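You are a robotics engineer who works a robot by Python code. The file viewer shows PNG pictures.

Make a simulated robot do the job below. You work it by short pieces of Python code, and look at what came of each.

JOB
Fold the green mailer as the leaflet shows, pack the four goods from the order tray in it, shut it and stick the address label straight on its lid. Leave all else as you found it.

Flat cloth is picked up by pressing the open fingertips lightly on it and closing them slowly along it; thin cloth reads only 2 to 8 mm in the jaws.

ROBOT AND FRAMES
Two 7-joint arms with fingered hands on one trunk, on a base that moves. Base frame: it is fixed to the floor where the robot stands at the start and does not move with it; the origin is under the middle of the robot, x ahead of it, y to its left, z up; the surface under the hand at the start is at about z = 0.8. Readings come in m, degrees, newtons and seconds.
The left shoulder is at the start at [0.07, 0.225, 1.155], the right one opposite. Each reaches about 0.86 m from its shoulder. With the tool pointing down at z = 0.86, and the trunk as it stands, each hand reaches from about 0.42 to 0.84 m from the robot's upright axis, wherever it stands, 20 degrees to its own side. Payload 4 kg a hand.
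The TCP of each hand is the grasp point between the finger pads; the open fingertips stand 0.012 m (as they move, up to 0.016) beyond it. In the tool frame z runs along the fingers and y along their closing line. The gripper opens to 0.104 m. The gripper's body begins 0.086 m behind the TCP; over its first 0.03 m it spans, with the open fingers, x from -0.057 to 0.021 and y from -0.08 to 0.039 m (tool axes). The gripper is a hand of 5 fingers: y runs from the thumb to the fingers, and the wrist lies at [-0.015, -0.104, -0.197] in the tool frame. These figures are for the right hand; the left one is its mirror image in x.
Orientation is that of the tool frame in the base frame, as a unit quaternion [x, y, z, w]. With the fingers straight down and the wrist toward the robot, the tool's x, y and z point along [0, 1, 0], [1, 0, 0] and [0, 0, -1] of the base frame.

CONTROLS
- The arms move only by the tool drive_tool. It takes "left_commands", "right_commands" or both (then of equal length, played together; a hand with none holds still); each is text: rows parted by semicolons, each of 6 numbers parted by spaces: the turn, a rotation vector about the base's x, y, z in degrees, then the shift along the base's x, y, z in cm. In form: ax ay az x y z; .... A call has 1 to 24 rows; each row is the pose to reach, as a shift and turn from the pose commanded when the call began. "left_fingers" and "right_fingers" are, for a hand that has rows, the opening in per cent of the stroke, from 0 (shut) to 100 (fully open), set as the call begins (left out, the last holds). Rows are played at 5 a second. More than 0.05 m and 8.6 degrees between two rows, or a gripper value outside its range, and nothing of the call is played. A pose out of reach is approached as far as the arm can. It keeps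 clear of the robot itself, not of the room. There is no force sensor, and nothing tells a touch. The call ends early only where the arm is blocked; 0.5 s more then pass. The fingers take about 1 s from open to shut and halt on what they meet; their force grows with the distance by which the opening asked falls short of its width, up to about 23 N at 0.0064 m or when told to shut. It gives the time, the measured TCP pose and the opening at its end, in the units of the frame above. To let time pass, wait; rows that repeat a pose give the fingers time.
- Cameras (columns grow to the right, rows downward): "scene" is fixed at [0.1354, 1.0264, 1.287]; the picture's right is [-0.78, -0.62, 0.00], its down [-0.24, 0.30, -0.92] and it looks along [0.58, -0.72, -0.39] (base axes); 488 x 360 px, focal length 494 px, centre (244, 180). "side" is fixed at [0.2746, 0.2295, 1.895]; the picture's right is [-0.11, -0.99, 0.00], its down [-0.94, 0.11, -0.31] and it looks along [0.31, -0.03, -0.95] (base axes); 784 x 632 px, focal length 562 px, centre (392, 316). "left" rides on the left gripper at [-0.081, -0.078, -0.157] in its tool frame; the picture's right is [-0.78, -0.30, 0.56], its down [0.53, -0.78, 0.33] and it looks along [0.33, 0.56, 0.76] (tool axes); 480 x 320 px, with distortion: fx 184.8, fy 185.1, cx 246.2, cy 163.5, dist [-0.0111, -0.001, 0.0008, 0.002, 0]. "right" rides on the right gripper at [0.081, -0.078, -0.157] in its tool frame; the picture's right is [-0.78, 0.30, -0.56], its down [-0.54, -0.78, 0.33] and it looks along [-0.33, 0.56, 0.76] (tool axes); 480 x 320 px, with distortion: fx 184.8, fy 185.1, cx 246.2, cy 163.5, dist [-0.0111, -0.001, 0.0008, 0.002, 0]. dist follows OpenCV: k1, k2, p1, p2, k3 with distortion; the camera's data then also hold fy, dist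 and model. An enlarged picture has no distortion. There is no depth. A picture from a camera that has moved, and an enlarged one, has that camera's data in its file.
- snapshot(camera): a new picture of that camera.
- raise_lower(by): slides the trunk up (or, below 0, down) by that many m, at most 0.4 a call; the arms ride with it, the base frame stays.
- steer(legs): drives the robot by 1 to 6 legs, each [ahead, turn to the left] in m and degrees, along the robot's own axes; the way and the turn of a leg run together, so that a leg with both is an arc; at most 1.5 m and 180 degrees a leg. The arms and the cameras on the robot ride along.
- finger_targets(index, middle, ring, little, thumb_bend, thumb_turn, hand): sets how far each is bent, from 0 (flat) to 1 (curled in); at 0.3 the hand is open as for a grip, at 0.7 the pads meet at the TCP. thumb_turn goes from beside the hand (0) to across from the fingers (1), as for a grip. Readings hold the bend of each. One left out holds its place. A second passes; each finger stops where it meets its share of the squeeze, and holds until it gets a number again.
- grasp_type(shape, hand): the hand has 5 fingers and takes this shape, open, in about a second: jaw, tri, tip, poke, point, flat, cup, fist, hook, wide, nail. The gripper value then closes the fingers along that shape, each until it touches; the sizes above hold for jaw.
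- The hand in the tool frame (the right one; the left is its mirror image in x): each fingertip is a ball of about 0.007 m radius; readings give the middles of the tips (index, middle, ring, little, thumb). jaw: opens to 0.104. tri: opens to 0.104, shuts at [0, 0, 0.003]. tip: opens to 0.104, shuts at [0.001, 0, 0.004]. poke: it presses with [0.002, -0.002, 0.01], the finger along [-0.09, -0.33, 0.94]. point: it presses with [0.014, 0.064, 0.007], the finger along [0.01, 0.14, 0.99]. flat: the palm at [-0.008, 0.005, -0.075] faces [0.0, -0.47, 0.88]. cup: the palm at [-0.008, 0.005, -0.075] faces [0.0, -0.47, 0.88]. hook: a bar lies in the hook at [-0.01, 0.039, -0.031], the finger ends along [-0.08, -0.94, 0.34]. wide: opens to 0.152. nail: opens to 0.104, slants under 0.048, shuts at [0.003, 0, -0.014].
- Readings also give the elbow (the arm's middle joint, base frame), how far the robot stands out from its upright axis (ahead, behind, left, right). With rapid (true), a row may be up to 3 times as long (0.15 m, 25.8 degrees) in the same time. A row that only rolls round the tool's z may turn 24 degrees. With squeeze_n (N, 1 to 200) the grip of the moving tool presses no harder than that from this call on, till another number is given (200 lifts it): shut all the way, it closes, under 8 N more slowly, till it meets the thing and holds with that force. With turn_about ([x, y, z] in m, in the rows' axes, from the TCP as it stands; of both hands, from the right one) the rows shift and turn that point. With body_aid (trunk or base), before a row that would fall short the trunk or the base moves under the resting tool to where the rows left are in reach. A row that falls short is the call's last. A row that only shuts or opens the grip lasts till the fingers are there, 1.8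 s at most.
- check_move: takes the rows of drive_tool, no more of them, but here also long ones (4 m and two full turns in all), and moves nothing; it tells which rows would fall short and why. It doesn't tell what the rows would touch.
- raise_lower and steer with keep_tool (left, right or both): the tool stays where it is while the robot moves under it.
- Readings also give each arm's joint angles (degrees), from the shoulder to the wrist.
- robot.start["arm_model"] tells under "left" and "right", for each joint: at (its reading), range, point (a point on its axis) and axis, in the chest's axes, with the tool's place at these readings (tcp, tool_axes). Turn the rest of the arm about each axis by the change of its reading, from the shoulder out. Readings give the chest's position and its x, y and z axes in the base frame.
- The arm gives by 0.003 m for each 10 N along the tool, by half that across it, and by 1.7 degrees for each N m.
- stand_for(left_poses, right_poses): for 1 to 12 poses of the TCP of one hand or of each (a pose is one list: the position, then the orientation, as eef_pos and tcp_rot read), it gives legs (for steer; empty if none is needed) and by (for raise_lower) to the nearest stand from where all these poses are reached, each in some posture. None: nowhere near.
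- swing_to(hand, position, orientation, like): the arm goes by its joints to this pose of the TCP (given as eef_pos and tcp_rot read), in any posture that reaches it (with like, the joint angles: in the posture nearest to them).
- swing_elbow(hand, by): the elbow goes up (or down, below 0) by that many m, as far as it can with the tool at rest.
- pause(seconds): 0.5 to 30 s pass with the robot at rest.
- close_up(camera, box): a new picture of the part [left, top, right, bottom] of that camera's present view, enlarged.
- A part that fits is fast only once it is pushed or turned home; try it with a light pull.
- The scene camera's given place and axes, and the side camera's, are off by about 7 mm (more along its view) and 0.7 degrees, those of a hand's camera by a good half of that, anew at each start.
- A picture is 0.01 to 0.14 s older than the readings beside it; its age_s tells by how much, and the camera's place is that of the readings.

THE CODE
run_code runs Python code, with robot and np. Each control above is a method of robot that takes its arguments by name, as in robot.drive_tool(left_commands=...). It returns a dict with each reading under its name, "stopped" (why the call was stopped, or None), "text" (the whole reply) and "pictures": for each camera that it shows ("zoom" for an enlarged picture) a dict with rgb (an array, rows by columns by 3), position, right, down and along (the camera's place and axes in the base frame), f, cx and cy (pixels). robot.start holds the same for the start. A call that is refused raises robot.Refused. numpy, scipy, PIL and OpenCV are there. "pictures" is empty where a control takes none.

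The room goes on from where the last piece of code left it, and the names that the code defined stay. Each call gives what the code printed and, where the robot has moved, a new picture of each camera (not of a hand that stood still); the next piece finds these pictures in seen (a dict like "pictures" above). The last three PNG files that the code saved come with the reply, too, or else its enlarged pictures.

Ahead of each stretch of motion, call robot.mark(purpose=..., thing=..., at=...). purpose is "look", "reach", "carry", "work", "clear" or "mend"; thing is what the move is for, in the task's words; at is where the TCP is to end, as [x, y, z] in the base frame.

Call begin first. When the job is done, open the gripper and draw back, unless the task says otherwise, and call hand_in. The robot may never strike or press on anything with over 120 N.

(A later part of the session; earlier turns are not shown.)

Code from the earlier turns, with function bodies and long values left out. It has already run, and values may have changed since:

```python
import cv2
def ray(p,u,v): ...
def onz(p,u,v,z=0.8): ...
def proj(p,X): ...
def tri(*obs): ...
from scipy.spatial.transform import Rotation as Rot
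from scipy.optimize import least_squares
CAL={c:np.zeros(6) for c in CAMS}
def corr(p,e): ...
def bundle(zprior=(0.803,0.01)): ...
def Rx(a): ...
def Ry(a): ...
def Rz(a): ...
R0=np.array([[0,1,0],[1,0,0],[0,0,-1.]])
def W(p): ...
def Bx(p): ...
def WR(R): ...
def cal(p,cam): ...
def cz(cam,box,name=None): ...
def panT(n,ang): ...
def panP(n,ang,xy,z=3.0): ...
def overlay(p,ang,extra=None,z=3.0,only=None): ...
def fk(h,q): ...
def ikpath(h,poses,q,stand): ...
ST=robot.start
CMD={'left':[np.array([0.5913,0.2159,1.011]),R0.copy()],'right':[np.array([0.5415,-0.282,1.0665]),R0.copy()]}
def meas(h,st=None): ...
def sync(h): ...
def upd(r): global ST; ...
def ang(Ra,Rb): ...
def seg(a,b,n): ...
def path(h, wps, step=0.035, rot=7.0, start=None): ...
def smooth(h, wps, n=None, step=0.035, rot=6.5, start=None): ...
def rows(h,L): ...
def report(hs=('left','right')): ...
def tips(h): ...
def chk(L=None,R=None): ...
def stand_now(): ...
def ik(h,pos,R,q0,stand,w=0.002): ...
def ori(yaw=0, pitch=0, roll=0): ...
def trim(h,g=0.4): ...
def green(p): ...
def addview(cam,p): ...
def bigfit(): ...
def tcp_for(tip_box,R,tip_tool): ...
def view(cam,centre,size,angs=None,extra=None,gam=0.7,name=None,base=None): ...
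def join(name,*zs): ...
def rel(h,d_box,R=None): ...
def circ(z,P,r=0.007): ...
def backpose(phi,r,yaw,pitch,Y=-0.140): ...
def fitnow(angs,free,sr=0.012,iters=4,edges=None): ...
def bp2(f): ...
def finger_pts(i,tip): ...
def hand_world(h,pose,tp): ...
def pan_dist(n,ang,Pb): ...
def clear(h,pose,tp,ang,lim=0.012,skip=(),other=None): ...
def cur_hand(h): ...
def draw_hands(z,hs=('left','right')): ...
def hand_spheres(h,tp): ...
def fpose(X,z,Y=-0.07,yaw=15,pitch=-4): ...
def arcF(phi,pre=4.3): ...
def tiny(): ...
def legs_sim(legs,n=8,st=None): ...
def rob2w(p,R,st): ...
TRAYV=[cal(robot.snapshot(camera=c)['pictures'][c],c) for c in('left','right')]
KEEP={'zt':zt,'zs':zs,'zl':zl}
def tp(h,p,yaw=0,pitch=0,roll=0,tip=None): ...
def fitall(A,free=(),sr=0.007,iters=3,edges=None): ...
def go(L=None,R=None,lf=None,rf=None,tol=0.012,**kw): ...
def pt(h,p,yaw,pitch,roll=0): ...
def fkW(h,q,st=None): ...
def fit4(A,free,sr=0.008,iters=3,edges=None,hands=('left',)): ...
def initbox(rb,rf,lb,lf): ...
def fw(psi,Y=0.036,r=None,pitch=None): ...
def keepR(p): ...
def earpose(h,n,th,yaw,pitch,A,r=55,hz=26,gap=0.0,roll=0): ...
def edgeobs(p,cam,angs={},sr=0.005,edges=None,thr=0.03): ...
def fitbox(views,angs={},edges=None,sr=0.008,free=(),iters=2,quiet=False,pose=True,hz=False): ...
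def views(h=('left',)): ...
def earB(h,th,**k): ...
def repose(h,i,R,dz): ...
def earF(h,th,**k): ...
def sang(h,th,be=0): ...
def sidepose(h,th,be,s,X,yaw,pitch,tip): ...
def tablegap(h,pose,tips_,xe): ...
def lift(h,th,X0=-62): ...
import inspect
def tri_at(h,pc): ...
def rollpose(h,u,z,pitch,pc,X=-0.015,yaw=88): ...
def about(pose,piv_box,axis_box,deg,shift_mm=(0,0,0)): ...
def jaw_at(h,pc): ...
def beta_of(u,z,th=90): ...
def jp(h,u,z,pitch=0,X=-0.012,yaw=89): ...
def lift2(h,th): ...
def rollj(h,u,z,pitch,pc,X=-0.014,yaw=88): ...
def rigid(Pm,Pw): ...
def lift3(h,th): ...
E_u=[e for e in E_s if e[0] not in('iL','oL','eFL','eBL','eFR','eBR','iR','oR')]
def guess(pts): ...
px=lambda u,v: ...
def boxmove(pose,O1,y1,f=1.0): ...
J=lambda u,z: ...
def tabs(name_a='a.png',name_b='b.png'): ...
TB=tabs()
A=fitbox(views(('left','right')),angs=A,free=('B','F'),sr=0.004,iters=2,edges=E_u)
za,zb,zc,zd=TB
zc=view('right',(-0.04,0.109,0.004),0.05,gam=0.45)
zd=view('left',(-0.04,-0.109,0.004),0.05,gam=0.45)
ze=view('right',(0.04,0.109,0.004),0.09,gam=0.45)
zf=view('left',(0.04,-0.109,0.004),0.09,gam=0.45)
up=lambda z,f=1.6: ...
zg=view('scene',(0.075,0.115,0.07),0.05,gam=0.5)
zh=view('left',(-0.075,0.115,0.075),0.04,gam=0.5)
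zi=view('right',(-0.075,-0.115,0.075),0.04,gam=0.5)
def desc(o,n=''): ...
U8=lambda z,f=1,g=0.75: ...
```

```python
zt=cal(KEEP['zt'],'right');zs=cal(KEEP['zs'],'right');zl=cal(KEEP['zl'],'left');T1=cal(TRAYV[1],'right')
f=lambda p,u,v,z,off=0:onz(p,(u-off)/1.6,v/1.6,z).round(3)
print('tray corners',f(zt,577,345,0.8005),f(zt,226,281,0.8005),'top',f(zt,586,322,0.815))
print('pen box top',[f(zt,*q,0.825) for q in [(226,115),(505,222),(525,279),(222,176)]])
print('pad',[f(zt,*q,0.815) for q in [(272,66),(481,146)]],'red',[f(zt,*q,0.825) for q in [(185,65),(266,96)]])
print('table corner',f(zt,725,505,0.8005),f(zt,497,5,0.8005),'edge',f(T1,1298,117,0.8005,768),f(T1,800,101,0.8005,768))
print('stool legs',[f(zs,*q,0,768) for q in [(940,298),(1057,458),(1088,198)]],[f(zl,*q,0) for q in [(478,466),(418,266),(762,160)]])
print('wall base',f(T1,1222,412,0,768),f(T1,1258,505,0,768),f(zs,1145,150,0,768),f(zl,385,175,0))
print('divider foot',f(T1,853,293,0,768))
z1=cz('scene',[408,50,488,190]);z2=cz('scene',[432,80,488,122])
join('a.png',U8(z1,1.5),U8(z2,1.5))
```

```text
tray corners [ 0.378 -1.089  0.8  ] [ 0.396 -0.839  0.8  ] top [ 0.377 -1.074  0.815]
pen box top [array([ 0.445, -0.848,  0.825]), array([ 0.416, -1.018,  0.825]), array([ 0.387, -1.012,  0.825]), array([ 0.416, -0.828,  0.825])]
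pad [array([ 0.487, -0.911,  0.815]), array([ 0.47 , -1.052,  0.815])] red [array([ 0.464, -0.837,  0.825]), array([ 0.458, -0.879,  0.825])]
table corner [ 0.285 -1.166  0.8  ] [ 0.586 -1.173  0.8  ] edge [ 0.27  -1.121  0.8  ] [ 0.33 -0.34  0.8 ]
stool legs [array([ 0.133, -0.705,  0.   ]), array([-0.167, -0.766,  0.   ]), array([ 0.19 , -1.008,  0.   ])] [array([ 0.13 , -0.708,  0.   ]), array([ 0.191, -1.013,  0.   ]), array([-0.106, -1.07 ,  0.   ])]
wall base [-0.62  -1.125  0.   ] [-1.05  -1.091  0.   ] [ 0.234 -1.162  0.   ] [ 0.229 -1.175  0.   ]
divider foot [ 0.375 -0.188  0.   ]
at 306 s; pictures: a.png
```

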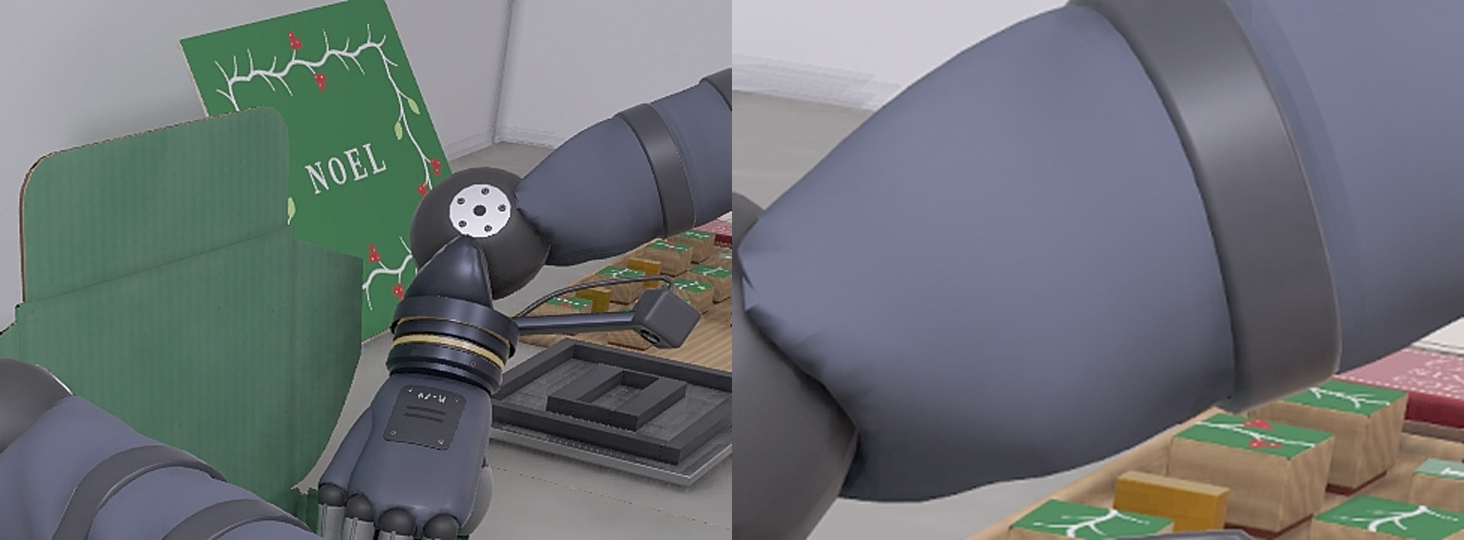

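```python
sd=cal(robot.snapshot(camera='side')['pictures']['side'],'side')
x0,y0,h0=ST['robot x, y, heading']
for h in (0.05,0.1,0.15,0.2,0.25,0.3):
    print(h,[round(float(np.hypot(*(onz(sd,*q,h)[:2]-[x0,y0]))),3) for q in [(418,547),(323,631),(517,631),(350,575),(487,574)]])
STOOL=np.array([(0.131,-0.707),(-0.167,-0.766),(0.19,-1.01),(-0.106,-1.07)])
edge_x=lambda y:0.361+0.07*(y-0.1)
def room(x,y):
    a,b=STOOL[0],STOOL[1];t=np.clip((np.array([x,y])-a)@(b-a)/((b-a)@(b-a)),0,1)
    return round(edge_x(y)-x,3),round(float(np.linalg.norm(np.array([x,y])-(a+t*(b-a)))),3)
for S in [(0.0,-0.39),(0.01,-0.40),(0.02,-0.40)]: print(S,room(*S))
def Rw(yaw,pitch=0,roll=0): return Rz(yaw)@Ry(-pitch)@Rx(roll)@R0
def pq(p,R): return [float(x) for x in p]+[float(x) for x in Rot.from_matrix(R).as_quat()]
for n,p in (('pen',(0.416,-0.926,0.82)),('red',(0.53,-0.865,0.82)),('pad',(0.53,-0.985,0.815)),('blue',(0.67,-1.0,0.83))):
    for h in ('left','right'):
        out=[]
        for hd in (-20,-45,-70):
            for yw in (-6,-96):
                q0=[40,30,-40,70,90,-70,-70] if h=='left' else [40,30,-40,70,-60,50,90]
                q,e,el,mg=ik(h,np.array(p),Rw(yw,5),q0,(0.01,-0.40,hd,1.12));out.append('%d/%d:%.0f,%d'%(hd,yw,e*1e3,mg))
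        print(n,h,' '.join(out))
tiny()
```

```text
0.05 [0.26, 0.279, 0.292, 0.271, 0.28]
0.1 [0.264, 0.275, 0.283, 0.273, 0.278]
0.15 [0.268, 0.271, 0.275, 0.275, 0.277]
0.2 [0.272, 0.268, 0.268, 0.277, 0.276]
0.25 [0.276, 0.265, 0.261, 0.279, 0.275]
0.3 [0.279, 0.263, 0.255, 0.281, 0.275]
(0.0, -0.39) (0.327, 0.336)
(0.01, -0.4) (0.316, 0.325)
(0.02, -0.4) (0.306, 0.323)
pen left -20/-6:100,0 -20/-96:43,0 -45/-6:0,2 -45/-96:0,28 -70/-6:0,8 -70/-96:0,52
pen right -20/-6:0,8 -20/-96:0,13 -45/-6:0,5 -45/-96:0,10 -70/-6:0,10 -70/-96:33,0
red left -20/-6:57,0 -20/-96:31,0 -45/-6:0,22 -45/-96:0,39 -70/-6:0,13 -70/-96:0,55
red right -20/-6:0,1 -20/-96:0,6 -45/-6:0,0 -45/-96:9,0 -70/-6:43,0 -70/-96:109,0
pad left -20/-6:145,0 -20/-96:116,0 -45/-6:45,0 -45/-96:28,5 -70/-6:0,25 -70/-96:0,54
pad right -20/-6:0,8 -20/-96:0,21 -45/-6:2,6 -45/-96:32,4 -70/-6:83,0 -70/-96:121,0
blue left -20/-6:185,0 -20/-96:179,0 -45/-6:93,5 -45/-96:94,5 -70/-6:19,5 -70/-96:25,5
blue right -20/-6:20,5 -20/-96:55,5 -45/-6:97,5 -45/-96:129,1 -70/-6:192,0 -70/-96:228,0
at 306 s; pictures: none, as the robot has not moved
```

```python
st=stand_now()
def robp(p,yaw,pitch=0,roll=0,st=None): return rob2w(p,Rw(yaw,pitch,roll),st or stand_now())
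CL=robp((0.47,0.22,1.0),-8,12);CR=robp((0.43,-0.20,1.0),25,12)
def exitp(h,C):
    R=CMD[h][1];a=[rel(h,(0,0,6),R),rel(h,(0,0,22),R),rel(h,(0,0,55),R),rel(h,(0,0,90),R)]
    return a+smooth(h,[rel(h,(0,0,165),R),(C[0]+[0,0,0.0],None),C],start=a[-1],n=15)
LL=exitp('left',CL);RR=exitp('right',CR)
tl=jaw_at('left',45);tr=jaw_at('right',45)
for a,b in list(zip(LL,RR))[::2]: print(clear('left',a,tl,A,lim=0.015,skip=('floor',),other=hand_world('right',b,tr)),'|',clear('right',b,tr,A,lim=0.015,skip=('floor',)))
r=robot.check_move(left_commands=rows('left',LL),right_commands=rows('right',RR));print(r['text'][:200])
tiny()
```

```text
iL/palm:4 sL/palm:4 iL/f3:6 sL/f3:7 oL/palm:8 iL/f0:9 eBL/f3:11 | sR/palm:7 iR/palm:8 oR/palm:11 oR/t4:13 oR/thenar:13 iR/f0:13
 | oR/t4:13
 | 
 | 
 | 
 | 
 | 
 | 
 | 
 | 
right hand would fall short: row 17, 18, 19 (row 17: joint 6, 7 at its end (1 is at the shoulder); short by 0.004 m and 7.0 degrees; another posture of the arm reaches the last pose; with body_aid the
at 306 s; pictures: scene, side
```

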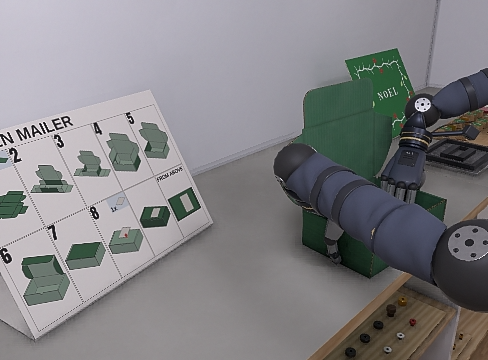

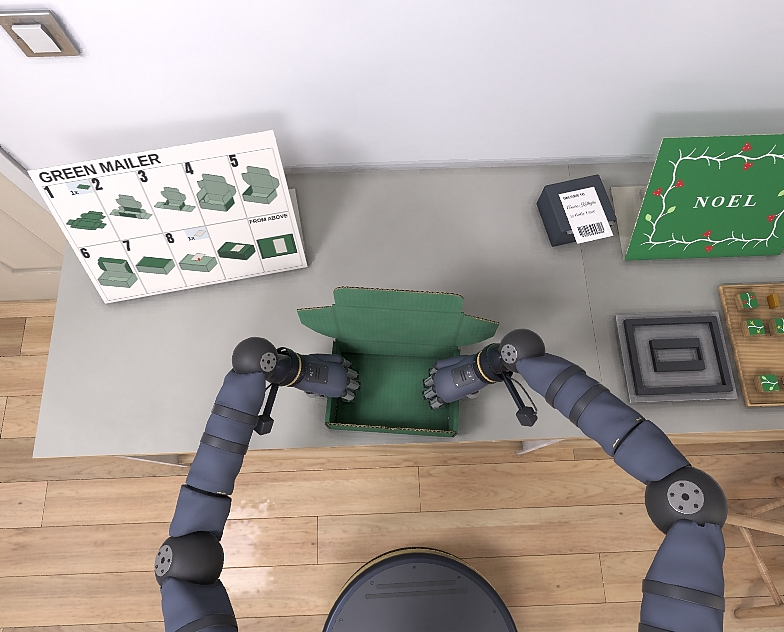

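```python
for p,yw,pi in [((0.45,-0.18,0.98),60,20),((0.45,-0.18,0.98),50,35),((0.45,-0.22,0.98),45,45),((0.47,-0.2,0.96),70,30)]:
    CR=robp(p,yw,pi);RR=exitp('right',CR)
    r=robot.check_move(right_commands=rows('right',RR));print(p,yw,pi,r['text'][:60].replace('\n',' '),ikpath('right',RR[::4]+[RR[-1]],ST['right_joint angles'],stand_now())[-1])
r=robot.check_move(left_commands=rows('left',LL));print(r['text'][:60],ikpath('left',LL[::4]+[LL[-1]],ST['left_joint angles'],stand_now())[-1])
# multi-start search: which arm, heading and hand yaw reach the goods and the box
rng=np.random.default_rng(0)
def best_ik(h,p,R,st,n=6,branch=None):
    b=None
    for i in range(n):
        s=(-1 if i%2 else 1) if branch is None else branch
        q0=[rng.uniform(0,70),rng.uniform(10,50),rng.uniform(-80,20),70,rng.uniform(20,120)*(-s),60*s,rng.uniform(-100,100)]
        q,e,el,mg=ik(h,np.array(p),R,q0,st)
        k=(e>0.002,-mg if e<=0.002 else e)
        if b is None or k<b[0]: b=(k,q,e,el,mg)
    return b[1:]
for hd in (-50,-70,-90):
    q,e,el,mg=best_ik('left',(0.416,-0.926,0.82),Rw(-10,5),(0.01,-0.40,hd,1.15),branch=-1);print('pen',hd,q.round(),round(e,3),el.round(2),round(mg))
for hd in (-10,10,30):
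    q,e,el,mg=best_ik('left',(0.469,0.21,0.82),Rw(-10,0),(0.01,-0.40,hd,1.15),branch=-1);print('box',hd,q.round(),round(e,3),el.round(2),round(mg))
tiny()
```

```text
(0.45, -0.18, 0.98) 60 20 every row is in reach right fingertips at the last pose, as  (array([ 79.,  78., -83., 126., -74.,  33., 156.]), np.float64(0.0), array([-0.01, -0.35,  1.14]), 16)
(0.45, -0.18, 0.98) 50 35 every row is in reach right fingertips at the last pose, as  (array([ 65.,  85., -81., 132., -83.,   8., 161.]), np.float64(0.0002), array([-0.06, -0.35,  1.14]), 11)
(0.45, -0.22, 0.98) 45 45 every row is in reach right fingertips at the last pose, as  (array([ 39.,  93., -65., 130.,  56.,  13.,  18.]), np.float64(0.0), array([-0.09, -0.35,  1.16]), 14)
(0.47, -0.2, 0.96) 70 30 every row is in reach right fingertips at the last pose, as  (array([ 62.,  77., -72., 112., -39.,  38., 110.]), np.float64(0.0), array([-0.01, -0.34,  1.12]), 32)
every row is in reach
left fingertips at the last pose, as n (array([ 75.,  71., -70., 139.,  49., -73.,  63.]), np.float64(0.0), array([0.09, 0.72, 1.13]), 5)
pen -50 [ 72.  -9. -86.  47.  31. -89. 100.] 0.0 [ 0.37 -0.59  1.05] 14
pen -70 [ 79.  24. -98.  78.  45. -96. 118.] 0.0 [ 0.46 -0.63  1.09] 19
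pen -90 [ 25.  -3.  14.  98. -47. -98.  50.] 0.0 [ 0.22 -0.63  0.86] 17
box -10 [-20.  51.  50.  79.  72. -74. -40.] 0.0 [0.11 0.08 0.96] 41
box 10 [ 28.  63. -22.  72.  84. -58. -32.] 0.0 [0.08 0.14 1.02] 57
box 30 [ 61.  34. -50.  50.  80. -60. -39.] 0.0 [0.09 0.11 1.02] 48
at 306 s; pictures: scene, side
```

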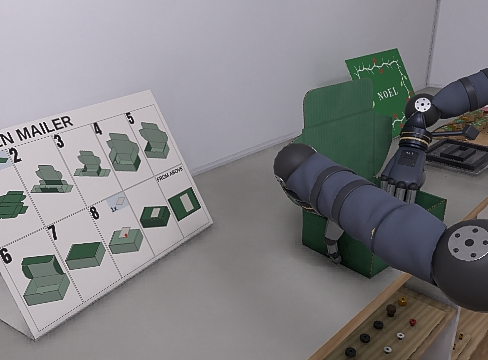

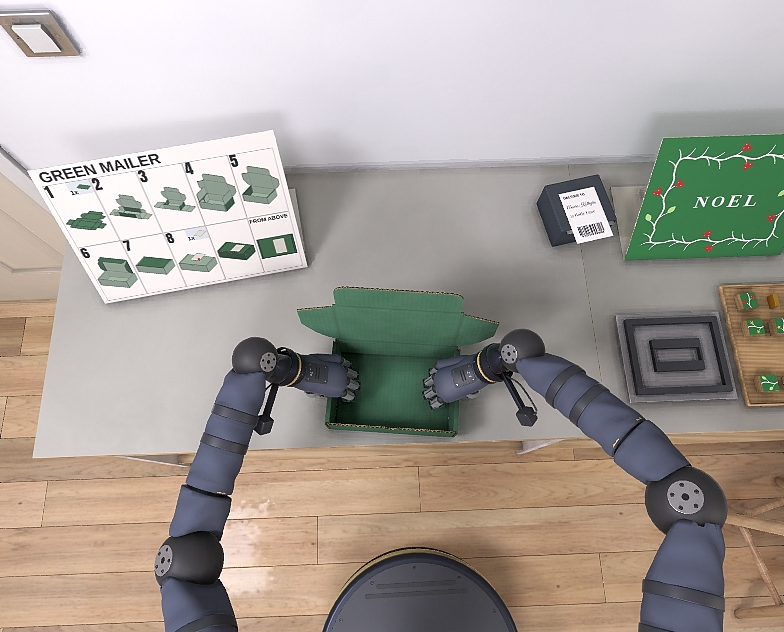

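```python
CL=robp((0.50,0.22,0.98),-10,10);CR=robp((0.47,-0.2,0.96),70,30)
LL=exitp('left',CL);RR=exitp('right',CR)
r=robot.check_move(left_commands=rows('left',LL),right_commands=rows('right',RR));print(r['text'][:60])
robot.mark(purpose='clear',thing='green mailer',at=[float(x) for x in CL[0]])
ok=go(L=LL,R=RR,lf=45,rf=31)
report()
A=fitbox(views(('left','right')),angs=A,free=('B','F'),sr=0.006,iters=3,edges=E_u)
z1=view('side',(0,0.0,0.04),0.42,gam=0.6)
zc=view('right',(0,0.109,0.004),0.16,gam=0.45);zd=view('left',(0,-0.109,0.004),0.16,gam=0.45)
z2=cz('scene',[432,80,488,122])
join('a.png',z1,U8(z2,1.5));join('b.png',up(zc),up(zd))
```

```text
every row is in reach
left fingertips at the last pose, as n
left tcp(box) [-125.3  166.2  182. ] err mm [ 0.2 -1.1  2.5] deg [-0.  -0.1  0.1] w 0.0468 q [ 44  57 -36 132  45 -82  46] el [0.1  0.69 1.03]
right tcp(box) [-104.2 -254.5  159. ] err mm [ 0.4 -1.3 -0.5] deg [ 0.2 -0.  -0.1] w 0.0466 q [  95   77 -110  112  -24   33   98] el [-0.   -0.35  1.16]
t 310.6 chest z 1.1579
box [0.4691 0.2103 0.8005] -10.05 n [35, 33, 12, 11, 50, 15, 36, 10, 39, 1] med 0.28 B=85.0(0) F=93.0(75)
at 311 s; pictures: scene, right, left, side, a.png, b.png
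```

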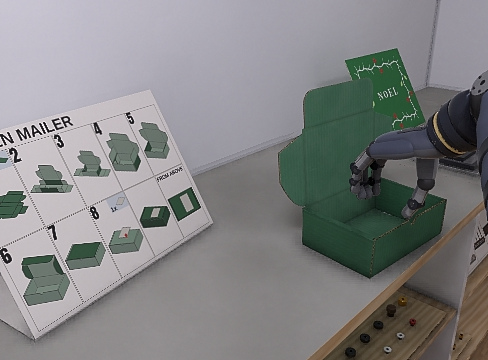

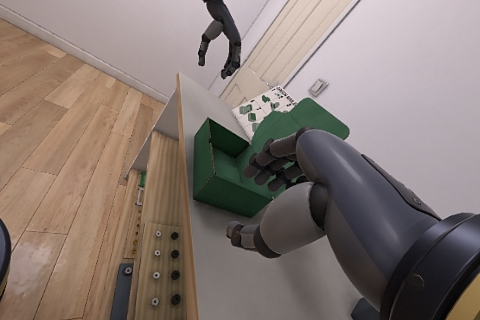

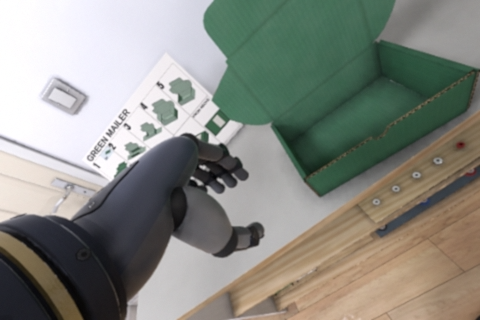

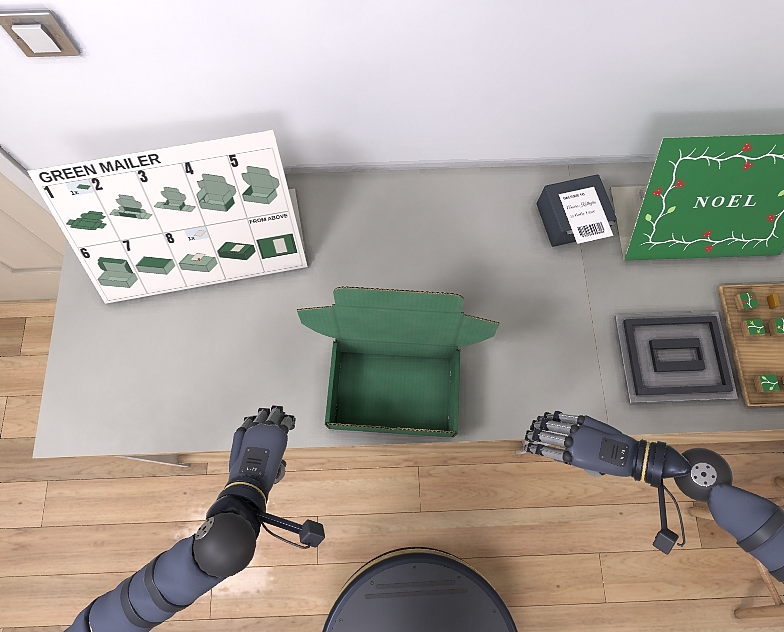

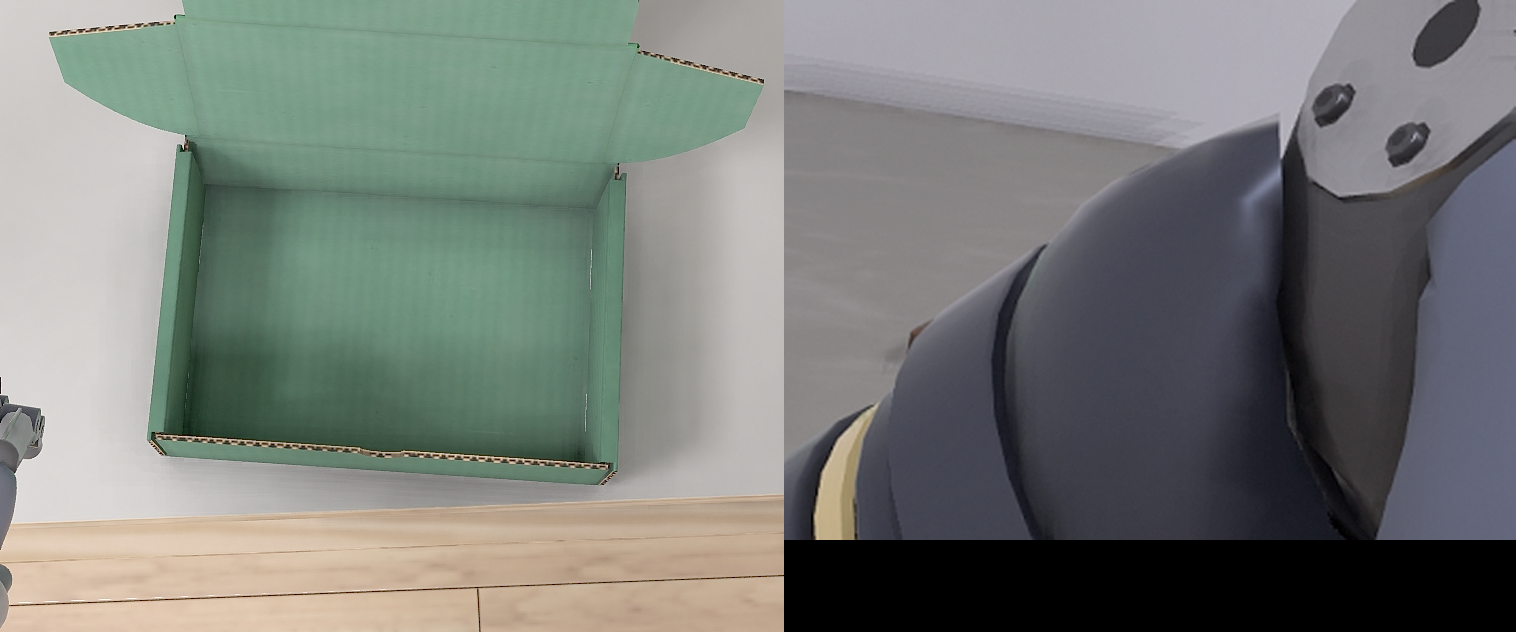

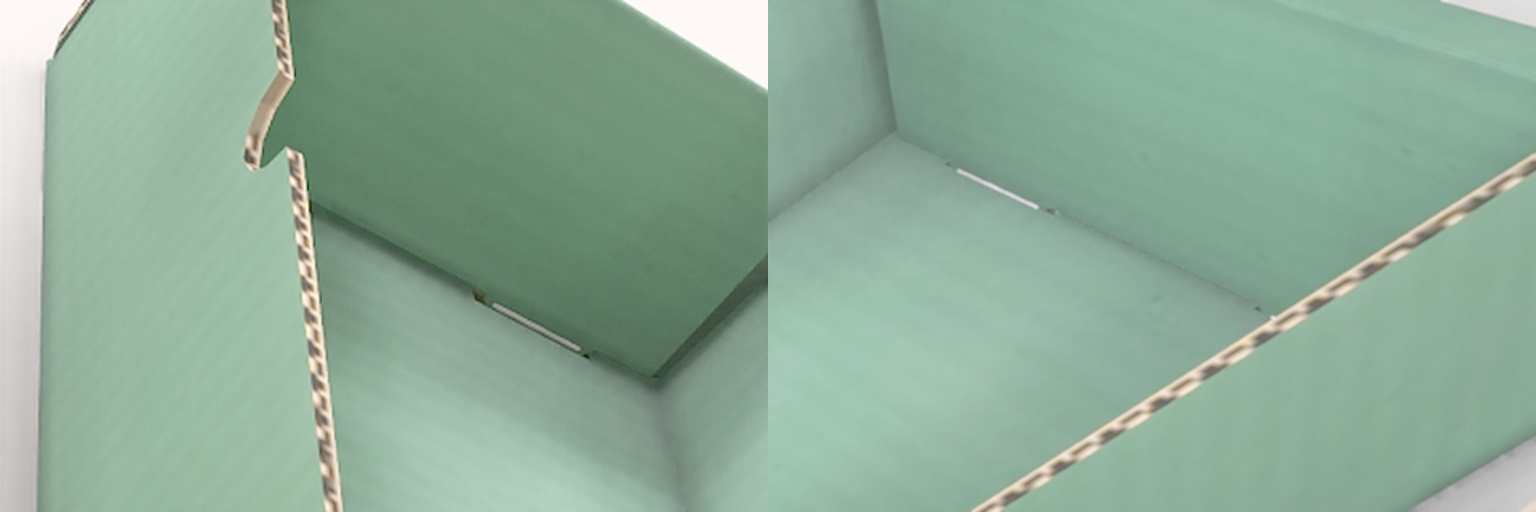

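```python
def arm_pts(h,q=None,st=None):
    st=st or stand_now();q=ST[h+'_joint angles'] if q is None else q
    p,R,P,_=fk(h,np.array(q,float));C=np.array([st[0],st[1],st[3]]);Rc=Rz(st[2]);P=np.array(P)@Rc.T+C
    pts=[P[1]+(P[3]-P[1])*t for t in np.linspace(0,1,6)]+[P[3]+(P[5]-P[3])*t for t in np.linspace(0.2,1,6)]
    return np.array(pts),np.r_[np.full(6,0.062),np.linspace(0.058,0.045,6)],(Rc@p+C,Rc@R)
def env_gap(P,r):
    out={}
    Pb=Bx(P);out['mailer']=min((pan_dist(n,A,Pb)-r).min() for n in ('lid','tuck','wL','wR','F','oL','oR'))
    dx=np.maximum(0,edge_x(P[:,1])-P[:,0]);out['things']=(np.hypot(dx,np.maximum(0,P[:,2]-np.where(P[:,1]<-0.24,0.845,0.8)))-r).min()
    d=np.stack([np.maximum(0,0.65+(P[:,2]-0.8)*0.3-P[:,0]),np.maximum(0,np.maximum(P[:,1]+0.35,-0.74-P[:,1])),np.maximum(0,P[:,2]-1.12)],1);out['noel']=(np.linalg.norm(d,axis=1)-r).min()
    out['wall']=(P[:,1]+1.16-r).min()
    return out
def route_gap(legs,extra=None):
    s0=stand_now();res={}
    for x,y,hd in legs_sim(legs,n=10):
        for h in ('left','right'):
            P,r,pose=arm_pts(h,None,(x,y,hd,s0[3]));Ph,rh,_=hand_world(h,pose,ST[h+'_fingertips'])
            for k,v in env_gap(np.vstack([P,Ph]),np.r_[r,rh]).items(): res[h[0]+':'+k]=min(res.get(h[0]+':'+k,9),v)
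    x0,y0,h0=ST['robot x, y, heading'];pp=legs_sim(legs,n=10,st=(x0,y0,h0))
    print({k:round(float(v),3) for k,v in res.items()},'base room',np.min([room(x,y) for x,y,_ in pp],0),'end',np.round(pp[-1],3))
route_gap([[0,-86],[0.625,24]])
route_gap([[0.05,-82],[0.58,14]])
route_gap([[0,-73.4],[0.622,0]])
tiny()
```

```text
{'l:mailer': 0.09, 'l:things': 0.122, 'l:noel': 0.118, 'l:wall': 0.353, 'r:mailer': 0.137, 'r:things': 0.141, 'r:noel': 0.452, 'r:wall': 0.175} base room [0.322 0.326] end [  0.004  -0.4   -65.2  ]
{'l:mailer': 0.057, 'l:things': 0.122, 'l:noel': 0.106, 'l:wall': 0.318, 'r:mailer': 0.137, 'r:things': 0.141, 'r:noel': 0.448, 'r:wall': 0.2} base room [0.308 0.33 ] end [  0.018  -0.393 -71.2  ]
{'l:mailer': 0.057, 'l:things': 0.122, 'l:noel': 0.119, 'l:wall': 0.277, 'r:mailer': 0.137, 'r:things': 0.141, 'r:noel': 0.452, 'r:wall': 0.203} base room [0.315 0.325] end [  0.011  -0.4   -76.6  ]
at 311 s; pictures: none, as the robot has not moved
```

```python
legs=[[0,-78],[0.62,8]];route_gap(legs)
robot.mark(purpose='reach',thing='goods on the order tray',at=[0.37,-0.81,0.98])
r=upd(robot.steer(legs=legs));sync('left');sync('right')
print(ST['robot x, y, heading'],room(*ST['robot x, y, heading'][:2]),ST['clock'],[l for l in r['text'].split('\n') if not l.startswith(('left_','right_'))][:3])
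print(meas('left')[0],meas('right')[0])
def vw(cam,c,size,gam=0.7,extra=None): return view(cam,Bx(np.array(c)),size,gam=gam,extra=extra)
zl=vw('left',(0.55,-0.96,0.82),0.5);zr=vw('right',(0.55,-0.96,0.82),0.5);z2=cz('scene',[432,80,488,122])
join('a.png',up(zl),up(zr));join('b.png',U8(z2,1.5))
```

```text
{'l:mailer': 0.078, 'l:things': 0.122, 'l:noel': 0.121, 'l:wall': 0.299, 'r:mailer': 0.137, 'r:things': 0.141, 'r:noel': 0.452, 'r:wall': 0.197} base room [0.322 0.327] end [  0.004  -0.399 -73.2  ]
[0.0131, -0.4168, -72.1] (0.312, 0.308) 317.6 ['clock: 317.6', 'trunk travel left (down, up): [-0.653, 0.287]', 'robot x, y, heading: [0.0131, -0.4168, -72.1]']
[ 0.3702 -0.8215  0.9822] [-0.0379 -0.9199  0.9597]
at 318 s; pictures: scene, right, left, side, a.png, b.png
```

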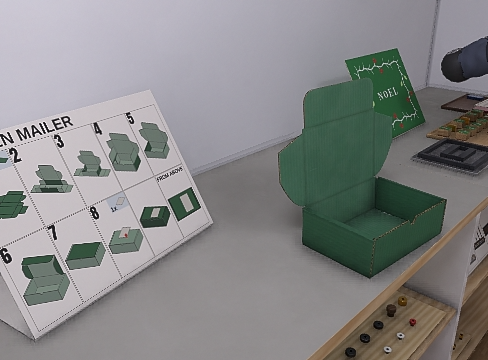

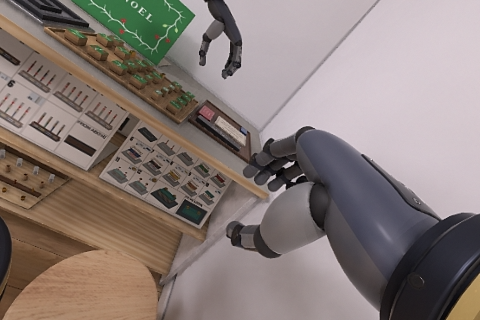

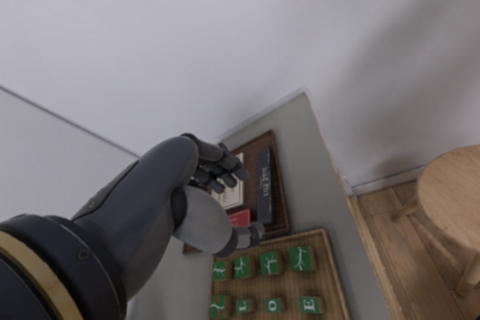

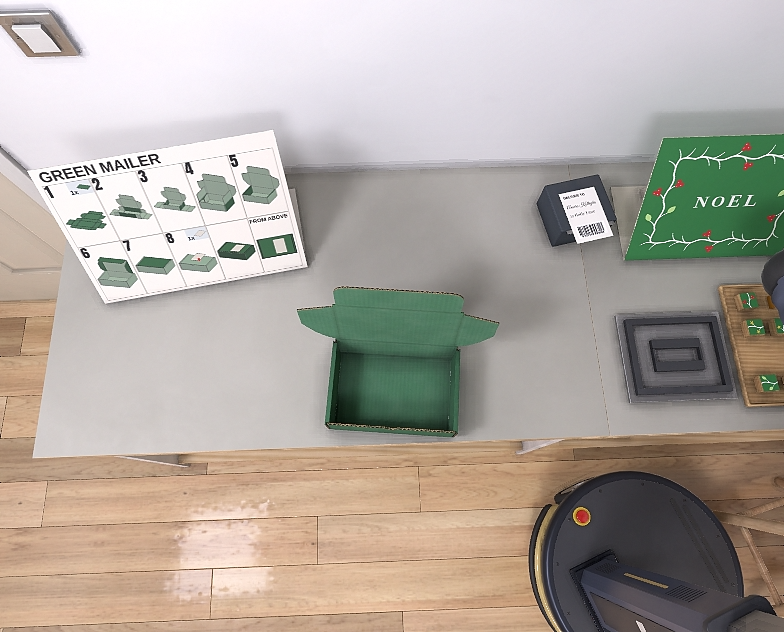

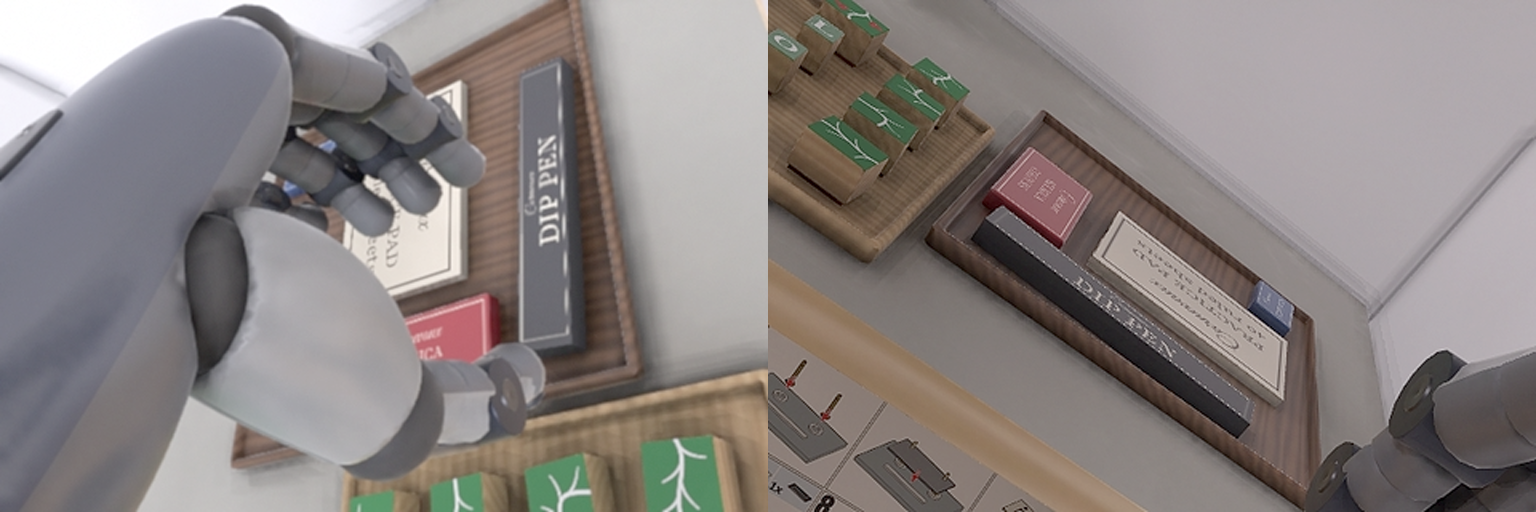

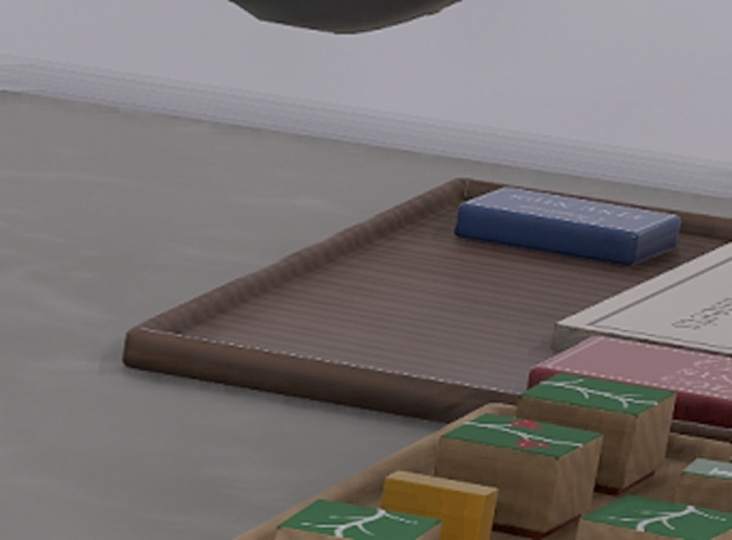

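```python
zb=cz('side',[510,440,784,632]);x0,y0,h0=ST['robot x, y, heading']
im=U8(zb,1)
for r_,hh,col in ((0.275,0.15,(255,255,0)),(0.29,0.05,(255,0,0))):
    t=np.radians(np.arange(0,360,4));P=np.c_[x0+r_*np.cos(t),y0+r_*np.sin(t),np.full(len(t),hh)]
    for q in proj(zb,P): cv2.circle(im,(int(q[0]),int(q[1])),1,col,-1)
q=proj(zb,np.array([[0.131,-0.707,0]]))[0];cv2.drawMarker(im,(int(q[0]),int(q[1])),(0,255,0),cv2.MARKER_CROSS,12,1)
join('a.png',im)
G1=vw('right',(0.49,-0.88,0.82),0.2);G2=vw('right',(0.53,-1.03,0.82),0.22);G3=vw('left',(0.46,-0.87,0.82),0.2);G4=vw('left',(0.45,-1.01,0.82),0.2)
join('b.png',up(G1),up(G2));join('c.png',up(G3),up(G4));G5=z2;GL=zl;GR=zr
```

```text
at 318 s; pictures: a.png, b.png, c.png
```

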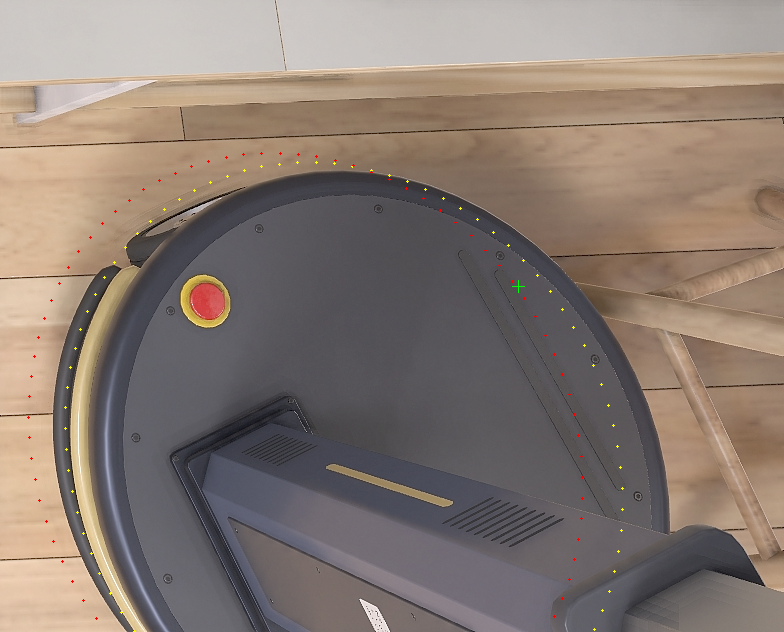

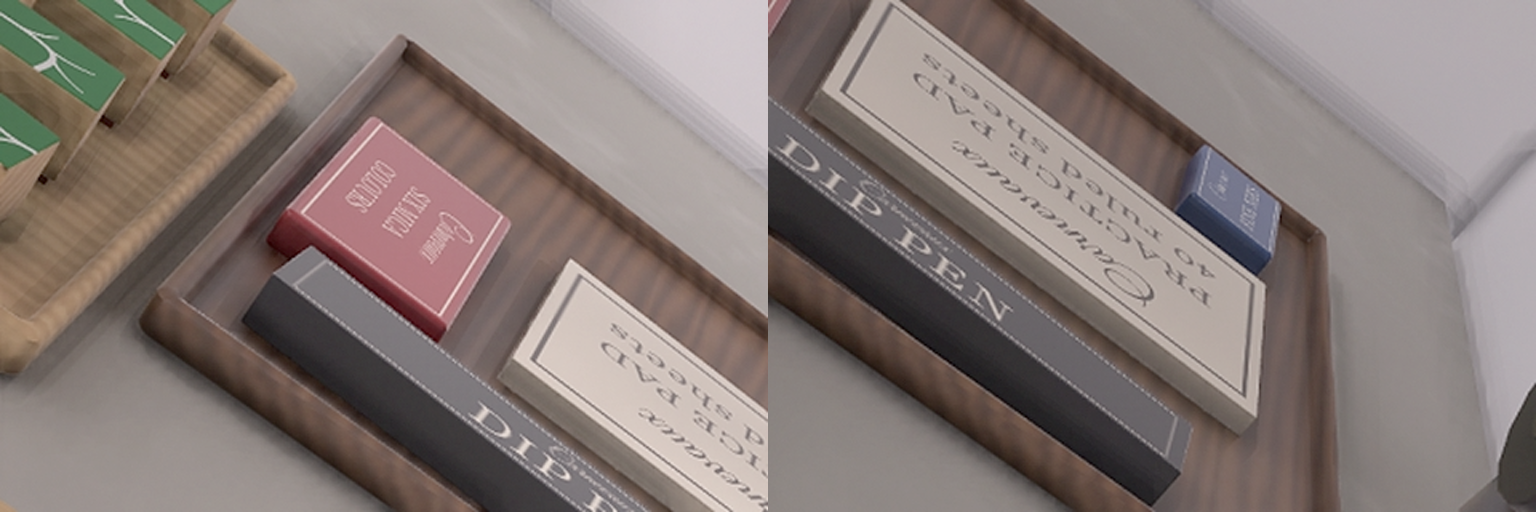

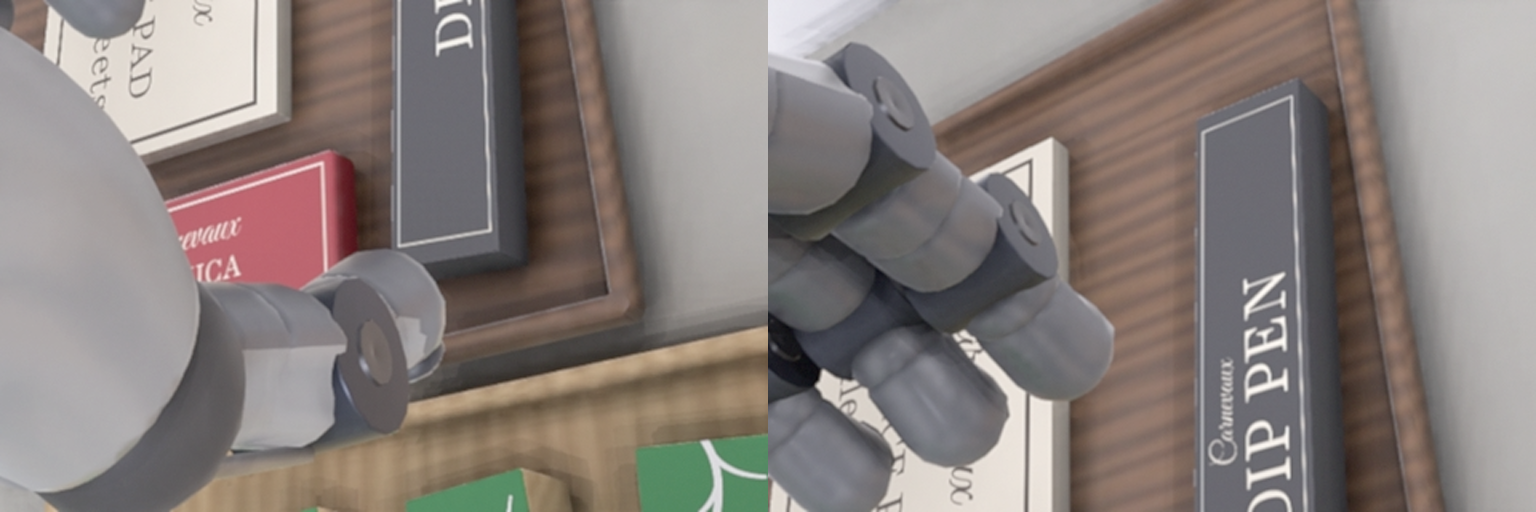

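```python
def o(p,u,v): return (p,(u-768 if u>=768 else u)/1.6,v/1.6)
for n,ob in [('pen L far',[o(G1,310,246),o(G3,393,264)]),('pen L near',[o(G1,274,272),o(G3,497,250)]),('pen L bot',[o(G1,243,322),o(G3,526,262)]),
  ('pen R far',[o(G2,1193,428),o(G4,1199,120)]),('pen R near',[o(G2,1181,471),o(G4,1297,79)]),('pen R bot',[o(G2,1155,504),o(G4,1328,113)]),
  ('pad NL',[o(G1,512,357),o(G3,277,108)]),('pad NL bot',[o(G1,498,380),o(G3,291,120)]),('pad NR',[o(G2,1257,419),o(G4,1053,137)]),('pad NR bot',[o(G2,1239,436),o(G4,1068,152)]),
  ('red NR',[o(G1,449,322),o(G3,333,151)]),('tray NL bot',[o(G1,138,325),o(G3,643,314)]),('tray NL top',[o(G1,160,292),o(G3,622,297)])]:
    X,e=tri(*ob);print(n,X.round(4),e)
s=lambda u,v:(G5,u/1.5,v/1.5)
for n,ob in [('blue far-left top',[o(G2,1205,144),s(459,204)]),('blue near-left top',[o(G2,1187,191),s(637,234)]),('blue near-left bot',[o(G2,1174,213),s(634,264)]),('blue near-right top',[o(G2,1272,252),s(681,214)]),('blue far-right',[o(G2,1281,204),s(508,186)]),('pad FL',[o(G1,571,260),s(556,322)]),('red FL',[o(G1,375,115),s(531,368)]),('red FR',[o(G1,512,220),s(592,336)]),('tray FL',[o(G1,402,35),s(130,329)]),('tray FR',[o(G2,1322,232),s(462,179)])]:
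    X,e=tri(*ob);print(n,X.round(4),e)
tiny()
```

```text
pen L far [ 0.4546 -0.8634  0.8246] [0.0019, 0.0019]
pen L near [ 0.4246 -0.8582  0.8247] [0.0014, 0.0014]
pen L bot [ 0.425  -0.8589  0.8095] [0.0016, 0.0016]
pen R far [ 0.4257 -1.0391  0.8245] [0.001, 0.001]
pen R near [ 0.3956 -1.0338  0.8251] [0.001, 0.001]
pen R bot [ 0.3954 -1.0329  0.8125] [0.0011, 0.0011]
pad NL [ 0.4911 -0.9235  0.8185] [0.0019, 0.0019]
pad NL bot [ 0.493  -0.9239  0.8097] [0.0013, 0.0013]
pad NR [ 0.477  -1.0693  0.818 ] [0.0012, 0.0012]
pad NR bot [ 0.4774 -1.0687  0.8106] [0.0011, 0.0011]
red NR [ 0.4705 -0.9018  0.8231] [0.0009, 0.0009]
tray NL bot [ 0.3996 -0.8396  0.8046] [0.0017, 0.0017]
tray NL top [ 0.3992 -0.8404  0.8151] [0.0025, 0.0025]
blue far-left top [ 0.6637 -1.0571  0.8178] [0.0007, 0.0007]
blue near-left top [ 0.6087 -1.0477  0.8179] [0.0003, 0.0003]
blue near-left bot [ 0.6084 -1.0489  0.809 ] [0.0009, 0.0009]
blue near-right top [ 0.6049 -1.081   0.8189] [0.0009, 0.0009]
blue far-right [ 0.6583 -1.0894  0.8183] [0.0008, 0.0008]
pad FL [ 0.6002 -0.9335  0.8151] [0.0003, 0.0003]
red FL [ 0.5878 -0.8621  0.8188] [0.0008, 0.0008]
red FR [ 0.5846 -0.9106  0.8186] [0.0008, 0.0008]
tray FL [ 0.6981 -0.8594  0.8128] [0.0004, 0.0004]
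tray FR [ 0.6784 -1.1135  0.8132] [0.0009, 0.0009]
at 318 s; pictures: none, as the robot has not moved
```

```python
GOODS={'pen':[0.425,-0.9486,-9.4,0.0305,0.178,0.016],'pad':[0.537,-1.001,-5.4,0.106,0.148,0.009],'red':[0.529,-0.882,-4.2,0.115,0.048,0.013],'blue':[0.634,-1.069,-9,0.055,0.033,0.010],'tray':[0.539,-0.977,-4.0,0.30,0.256,0.012]}
Z0=[0.8055]
def corner(g,sx,sy,top,z0,n=None):
    b=0.8005 if n=='tray' else z0
    return np.r_[g[:2],b+(g[5] if top else 0)]+Rz(g[2])@np.array([sx*g[3]/2,sy*g[4]/2,0])
OB=[('pen',1,1,1,[o(G1,310,246),o(G3,393,264)]),('pen',-1,1,1,[o(G1,274,272),o(G3,497,250)]),('pen',-1,1,0,[o(G1,243,322),o(G3,526,262)]),
('pen',1,-1,1,[o(G2,1193,428),o(G4,1199,120)]),('pen',-1,-1,1,[o(G2,1181,471),o(G4,1297,79)]),('pen',-1,-1,0,[o(G2,1155,504),o(G4,1328,113)]),
('pad',-1,1,1,[o(G1,512,357),o(G3,277,108)]),('pad',-1,1,0,[o(G1,498,380),o(G3,291,120)]),('pad',-1,-1,1,[o(G2,1257,419),o(G4,1053,137)]),('pad',-1,-1,0,[o(G2,1239,436),o(G4,1068,152)]),('pad',1,1,1,[o(G1,571,260),s(556,322)]),('pad',1,-1,1,[o(G2,1266,284)]),
('red',-1,-1,1,[o(G1,449,322),o(G3,336,150)]),('red',1,1,1,[o(G1,375,115),s(531,368)]),('red',1,-1,1,[o(G1,512,220),s(592,336)]),('red',-1,1,1,[o(G1,287,205)]),('red',-1,1,0,[o(G1,264,243)]),('red',-1,-1,0,[o(G1,437,344)]),
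('blue',1,1,1,[o(G2,1205,144),s(459,204)]),('blue',-1,1,1,[o(G2,1187,191),s(637,234)]),('blue',-1,1,0,[o(G2,1174,213),s(634,264)]),('blue',-1,-1,1,[o(G2,1272,252),s(681,214)]),('blue',1,-1,1,[o(G2,1281,204),s(508,186)]),('blue',-1,-1,0,[o(G2,1260,275),s(676,243)]),
('tray',-1,1,0,[o(G1,136,327),o(G3,645,316)]),('tray',1,1,1,[o(G1,402,33),s(127,329)]),('tray',1,1,0,[s(122,366)]),('tray',1,-1,1,[o(G2,1324,231),s(462,178)])]
names=list(GOODS);camid=lambda p:0 if p in(G1,G2) else 1
def cid(p): return 0 if (p is G1 or p is G2) else (1 if (p is G3 or p is G4) else 2)
def fres(x):
    g={n:x[i*6:i*6+6] for i,n in enumerate(names)};z0=x[30];r=[];dc=x[31:].reshape(3,3)
    for n,sx,sy,top,obs in OB:
        X=corner(g[n],sx,sy,top,z0,n)
        for p,u,v in obs:
            d=np.linalg.norm(X-p['position']);r+=list((proj(p,X+dc[cid(p)])[0]-[u,v])*d/p['f']*1e3)
    return np.r_[r,dc[:2].ravel()*1e3/2,dc[2]*1e3/5]
x0=np.r_[np.concatenate([GOODS[n] for n in names]),Z0[0],np.zeros(9)]
sol=least_squares(fres,x0,loss='soft_l1',x_scale=np.r_[np.tile([.01,.01,1,.01,.01,.01],5),np.full(10,.01)])
for i,n in enumerate(names): GOODS[n]=sol.x[i*6:i*6+6];print(n,GOODS[n].round(4))
Z0[0]=sol.x[30];print('z0',Z0,sol.x[31:].round(4),np.abs(sol.fun).mean())
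P=fk('left',np.array(ST['left_joint angles'],float))[2];print('links',np.linalg.norm(P[3]-P[1]),np.linalg.norm(P[5]-P[3]))
x,y,_=ST['robot x, y, heading']
for n,yw,roll in (('pad',-5.4,0),('pen',-9.4,0),('red',-94.2,0),('blue',-99,0),('blue',-99,20),('blue',-99,-20),('blue',-9,0)):
    out=[]
    for hd in (-60,-72,-85,-98):
        q,e,el,mg=best_ik('left',np.r_[GOODS[n][:2],0.815],Rw(yw,0,roll),(x,y,hd,1.13),n=3,branch=-1);out.append('%d: e%.0f m%d %s el%.2f'%(hd,e*1e3,mg,q.round().astype(int).tolist(),el[2]))
    print(n,yw,roll,'\n   '+'\n   '.join(out))
tiny()
```

```text
pen [ 0.4275 -0.9501 -9.3278  0.0306  0.1795  0.0139]
pad [ 0.5409 -1.0037 -5.835   0.1067  0.1476  0.0067]
red [ 0.5323 -0.8838 -4.5867  0.1107  0.0489  0.0102]
blue [ 0.6355 -1.0718 -7.8802  0.0544  0.0333  0.0093]
tray [ 0.5416 -0.9785 -4.1724  0.2989  0.2567  0.0114]
z0 [np.float64(0.8075462394672258)] [ 0.0009  0.0018  0.0013 -0.0005 -0.0023  0.0001 -0.0012  0.0007  0.0001] 0.48467865839541746
links 0.33059211508097225 0.3106246275172776
pad -5.4 0 
   -60: e10 m5 [78, -8, -77, 8, 37, -69, 81] el1.07
   -72: e0 m31 [76, 22, -81, 44, 41, -84, 93] el1.05
   -85: e0 m27 [74, 47, -83, 65, 45, -87, 102] el1.06
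   -98: e0 m25 [59, 68, -68, 78, 45, -89, 104] el1.07
pen -9.4 0 
   -60: e0 m22 [76, 9, -88, 61, 42, -93, 105] el1.05
   -72: e0 m22 [82, 28, -98, 78, 52, -93, 116] el1.08
   -85: e0 m19 [80, 49, -97, 92, 51, -95, 122] el1.09
   -98: e0 m18 [29, -4, 33, 103, -49, -97, 38] el0.85
red -94.2 0 
   -60: e0 m61 [63, 40, -65, 75, 72, -54, -6] el1.02
   -72: e0 m57 [44, 56, -43, 87, 67, -57, -3] el1.00
   -85: e0 m47 [4, 63, 0, 96, 66, -60, -4] el0.98
   -98: e0 m42 [-22, 48, 42, 101, 62, -72, -14] el0.93
blue -99 0 
   -60: e79 m5 [78, 7, -75, 7, 103, -39, -52] el1.07
   -72: e47 m5 [76, 20, -43, 7, 76, -47, -54] el1.07
   -85: e20 m5 [74, 37, -43, 7, 82, -54, -57] el1.07
   -98: e2 m7 [66, 52, -8, 9, 58, -62, -61] el1.06
blue -99 20 
   -60: e51 m5 [76, 4, -58, 7, 70, -32, -50] el1.06
   -72: e15 m5 [76, 17, -51, 7, 68, -38, -53] el1.06
   -85: e0 m33 [65, 45, -54, 36, 68, -45, -36] el1.04
   -98: e0 m50 [43, 67, -40, 52, 72, -44, -29] el1.04
blue -99 -20 
   -60: e110 m5 [76, 10, -50, 7, 91, -47, -49] el1.06
   -72: e80 m5 [75, 23, -38, 7, 84, -54, -51] el1.06
   -85: e55 m5 [72, 39, -41, 7, 92, -61, -53] el1.06
   -98: e40 m5 [64, 54, -8, 7, 70, -68, -57] el1.06
blue -9 0 
   -60: e77 m5 [77, -2, -68, 7, 28, -51, 75] el1.07
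   -72: e42 m5 [77, 10, -64, 7, 29, -56, 72] el1.07
   -85: e9 m5 [77, 25, -62, 8, 31, -62, 69] el1.07
   -98: e0 m35 [65, 54, -62, 38, 39, -73, 77] el1.05
at 318 s; pictures: none, as the robot has not moved
```

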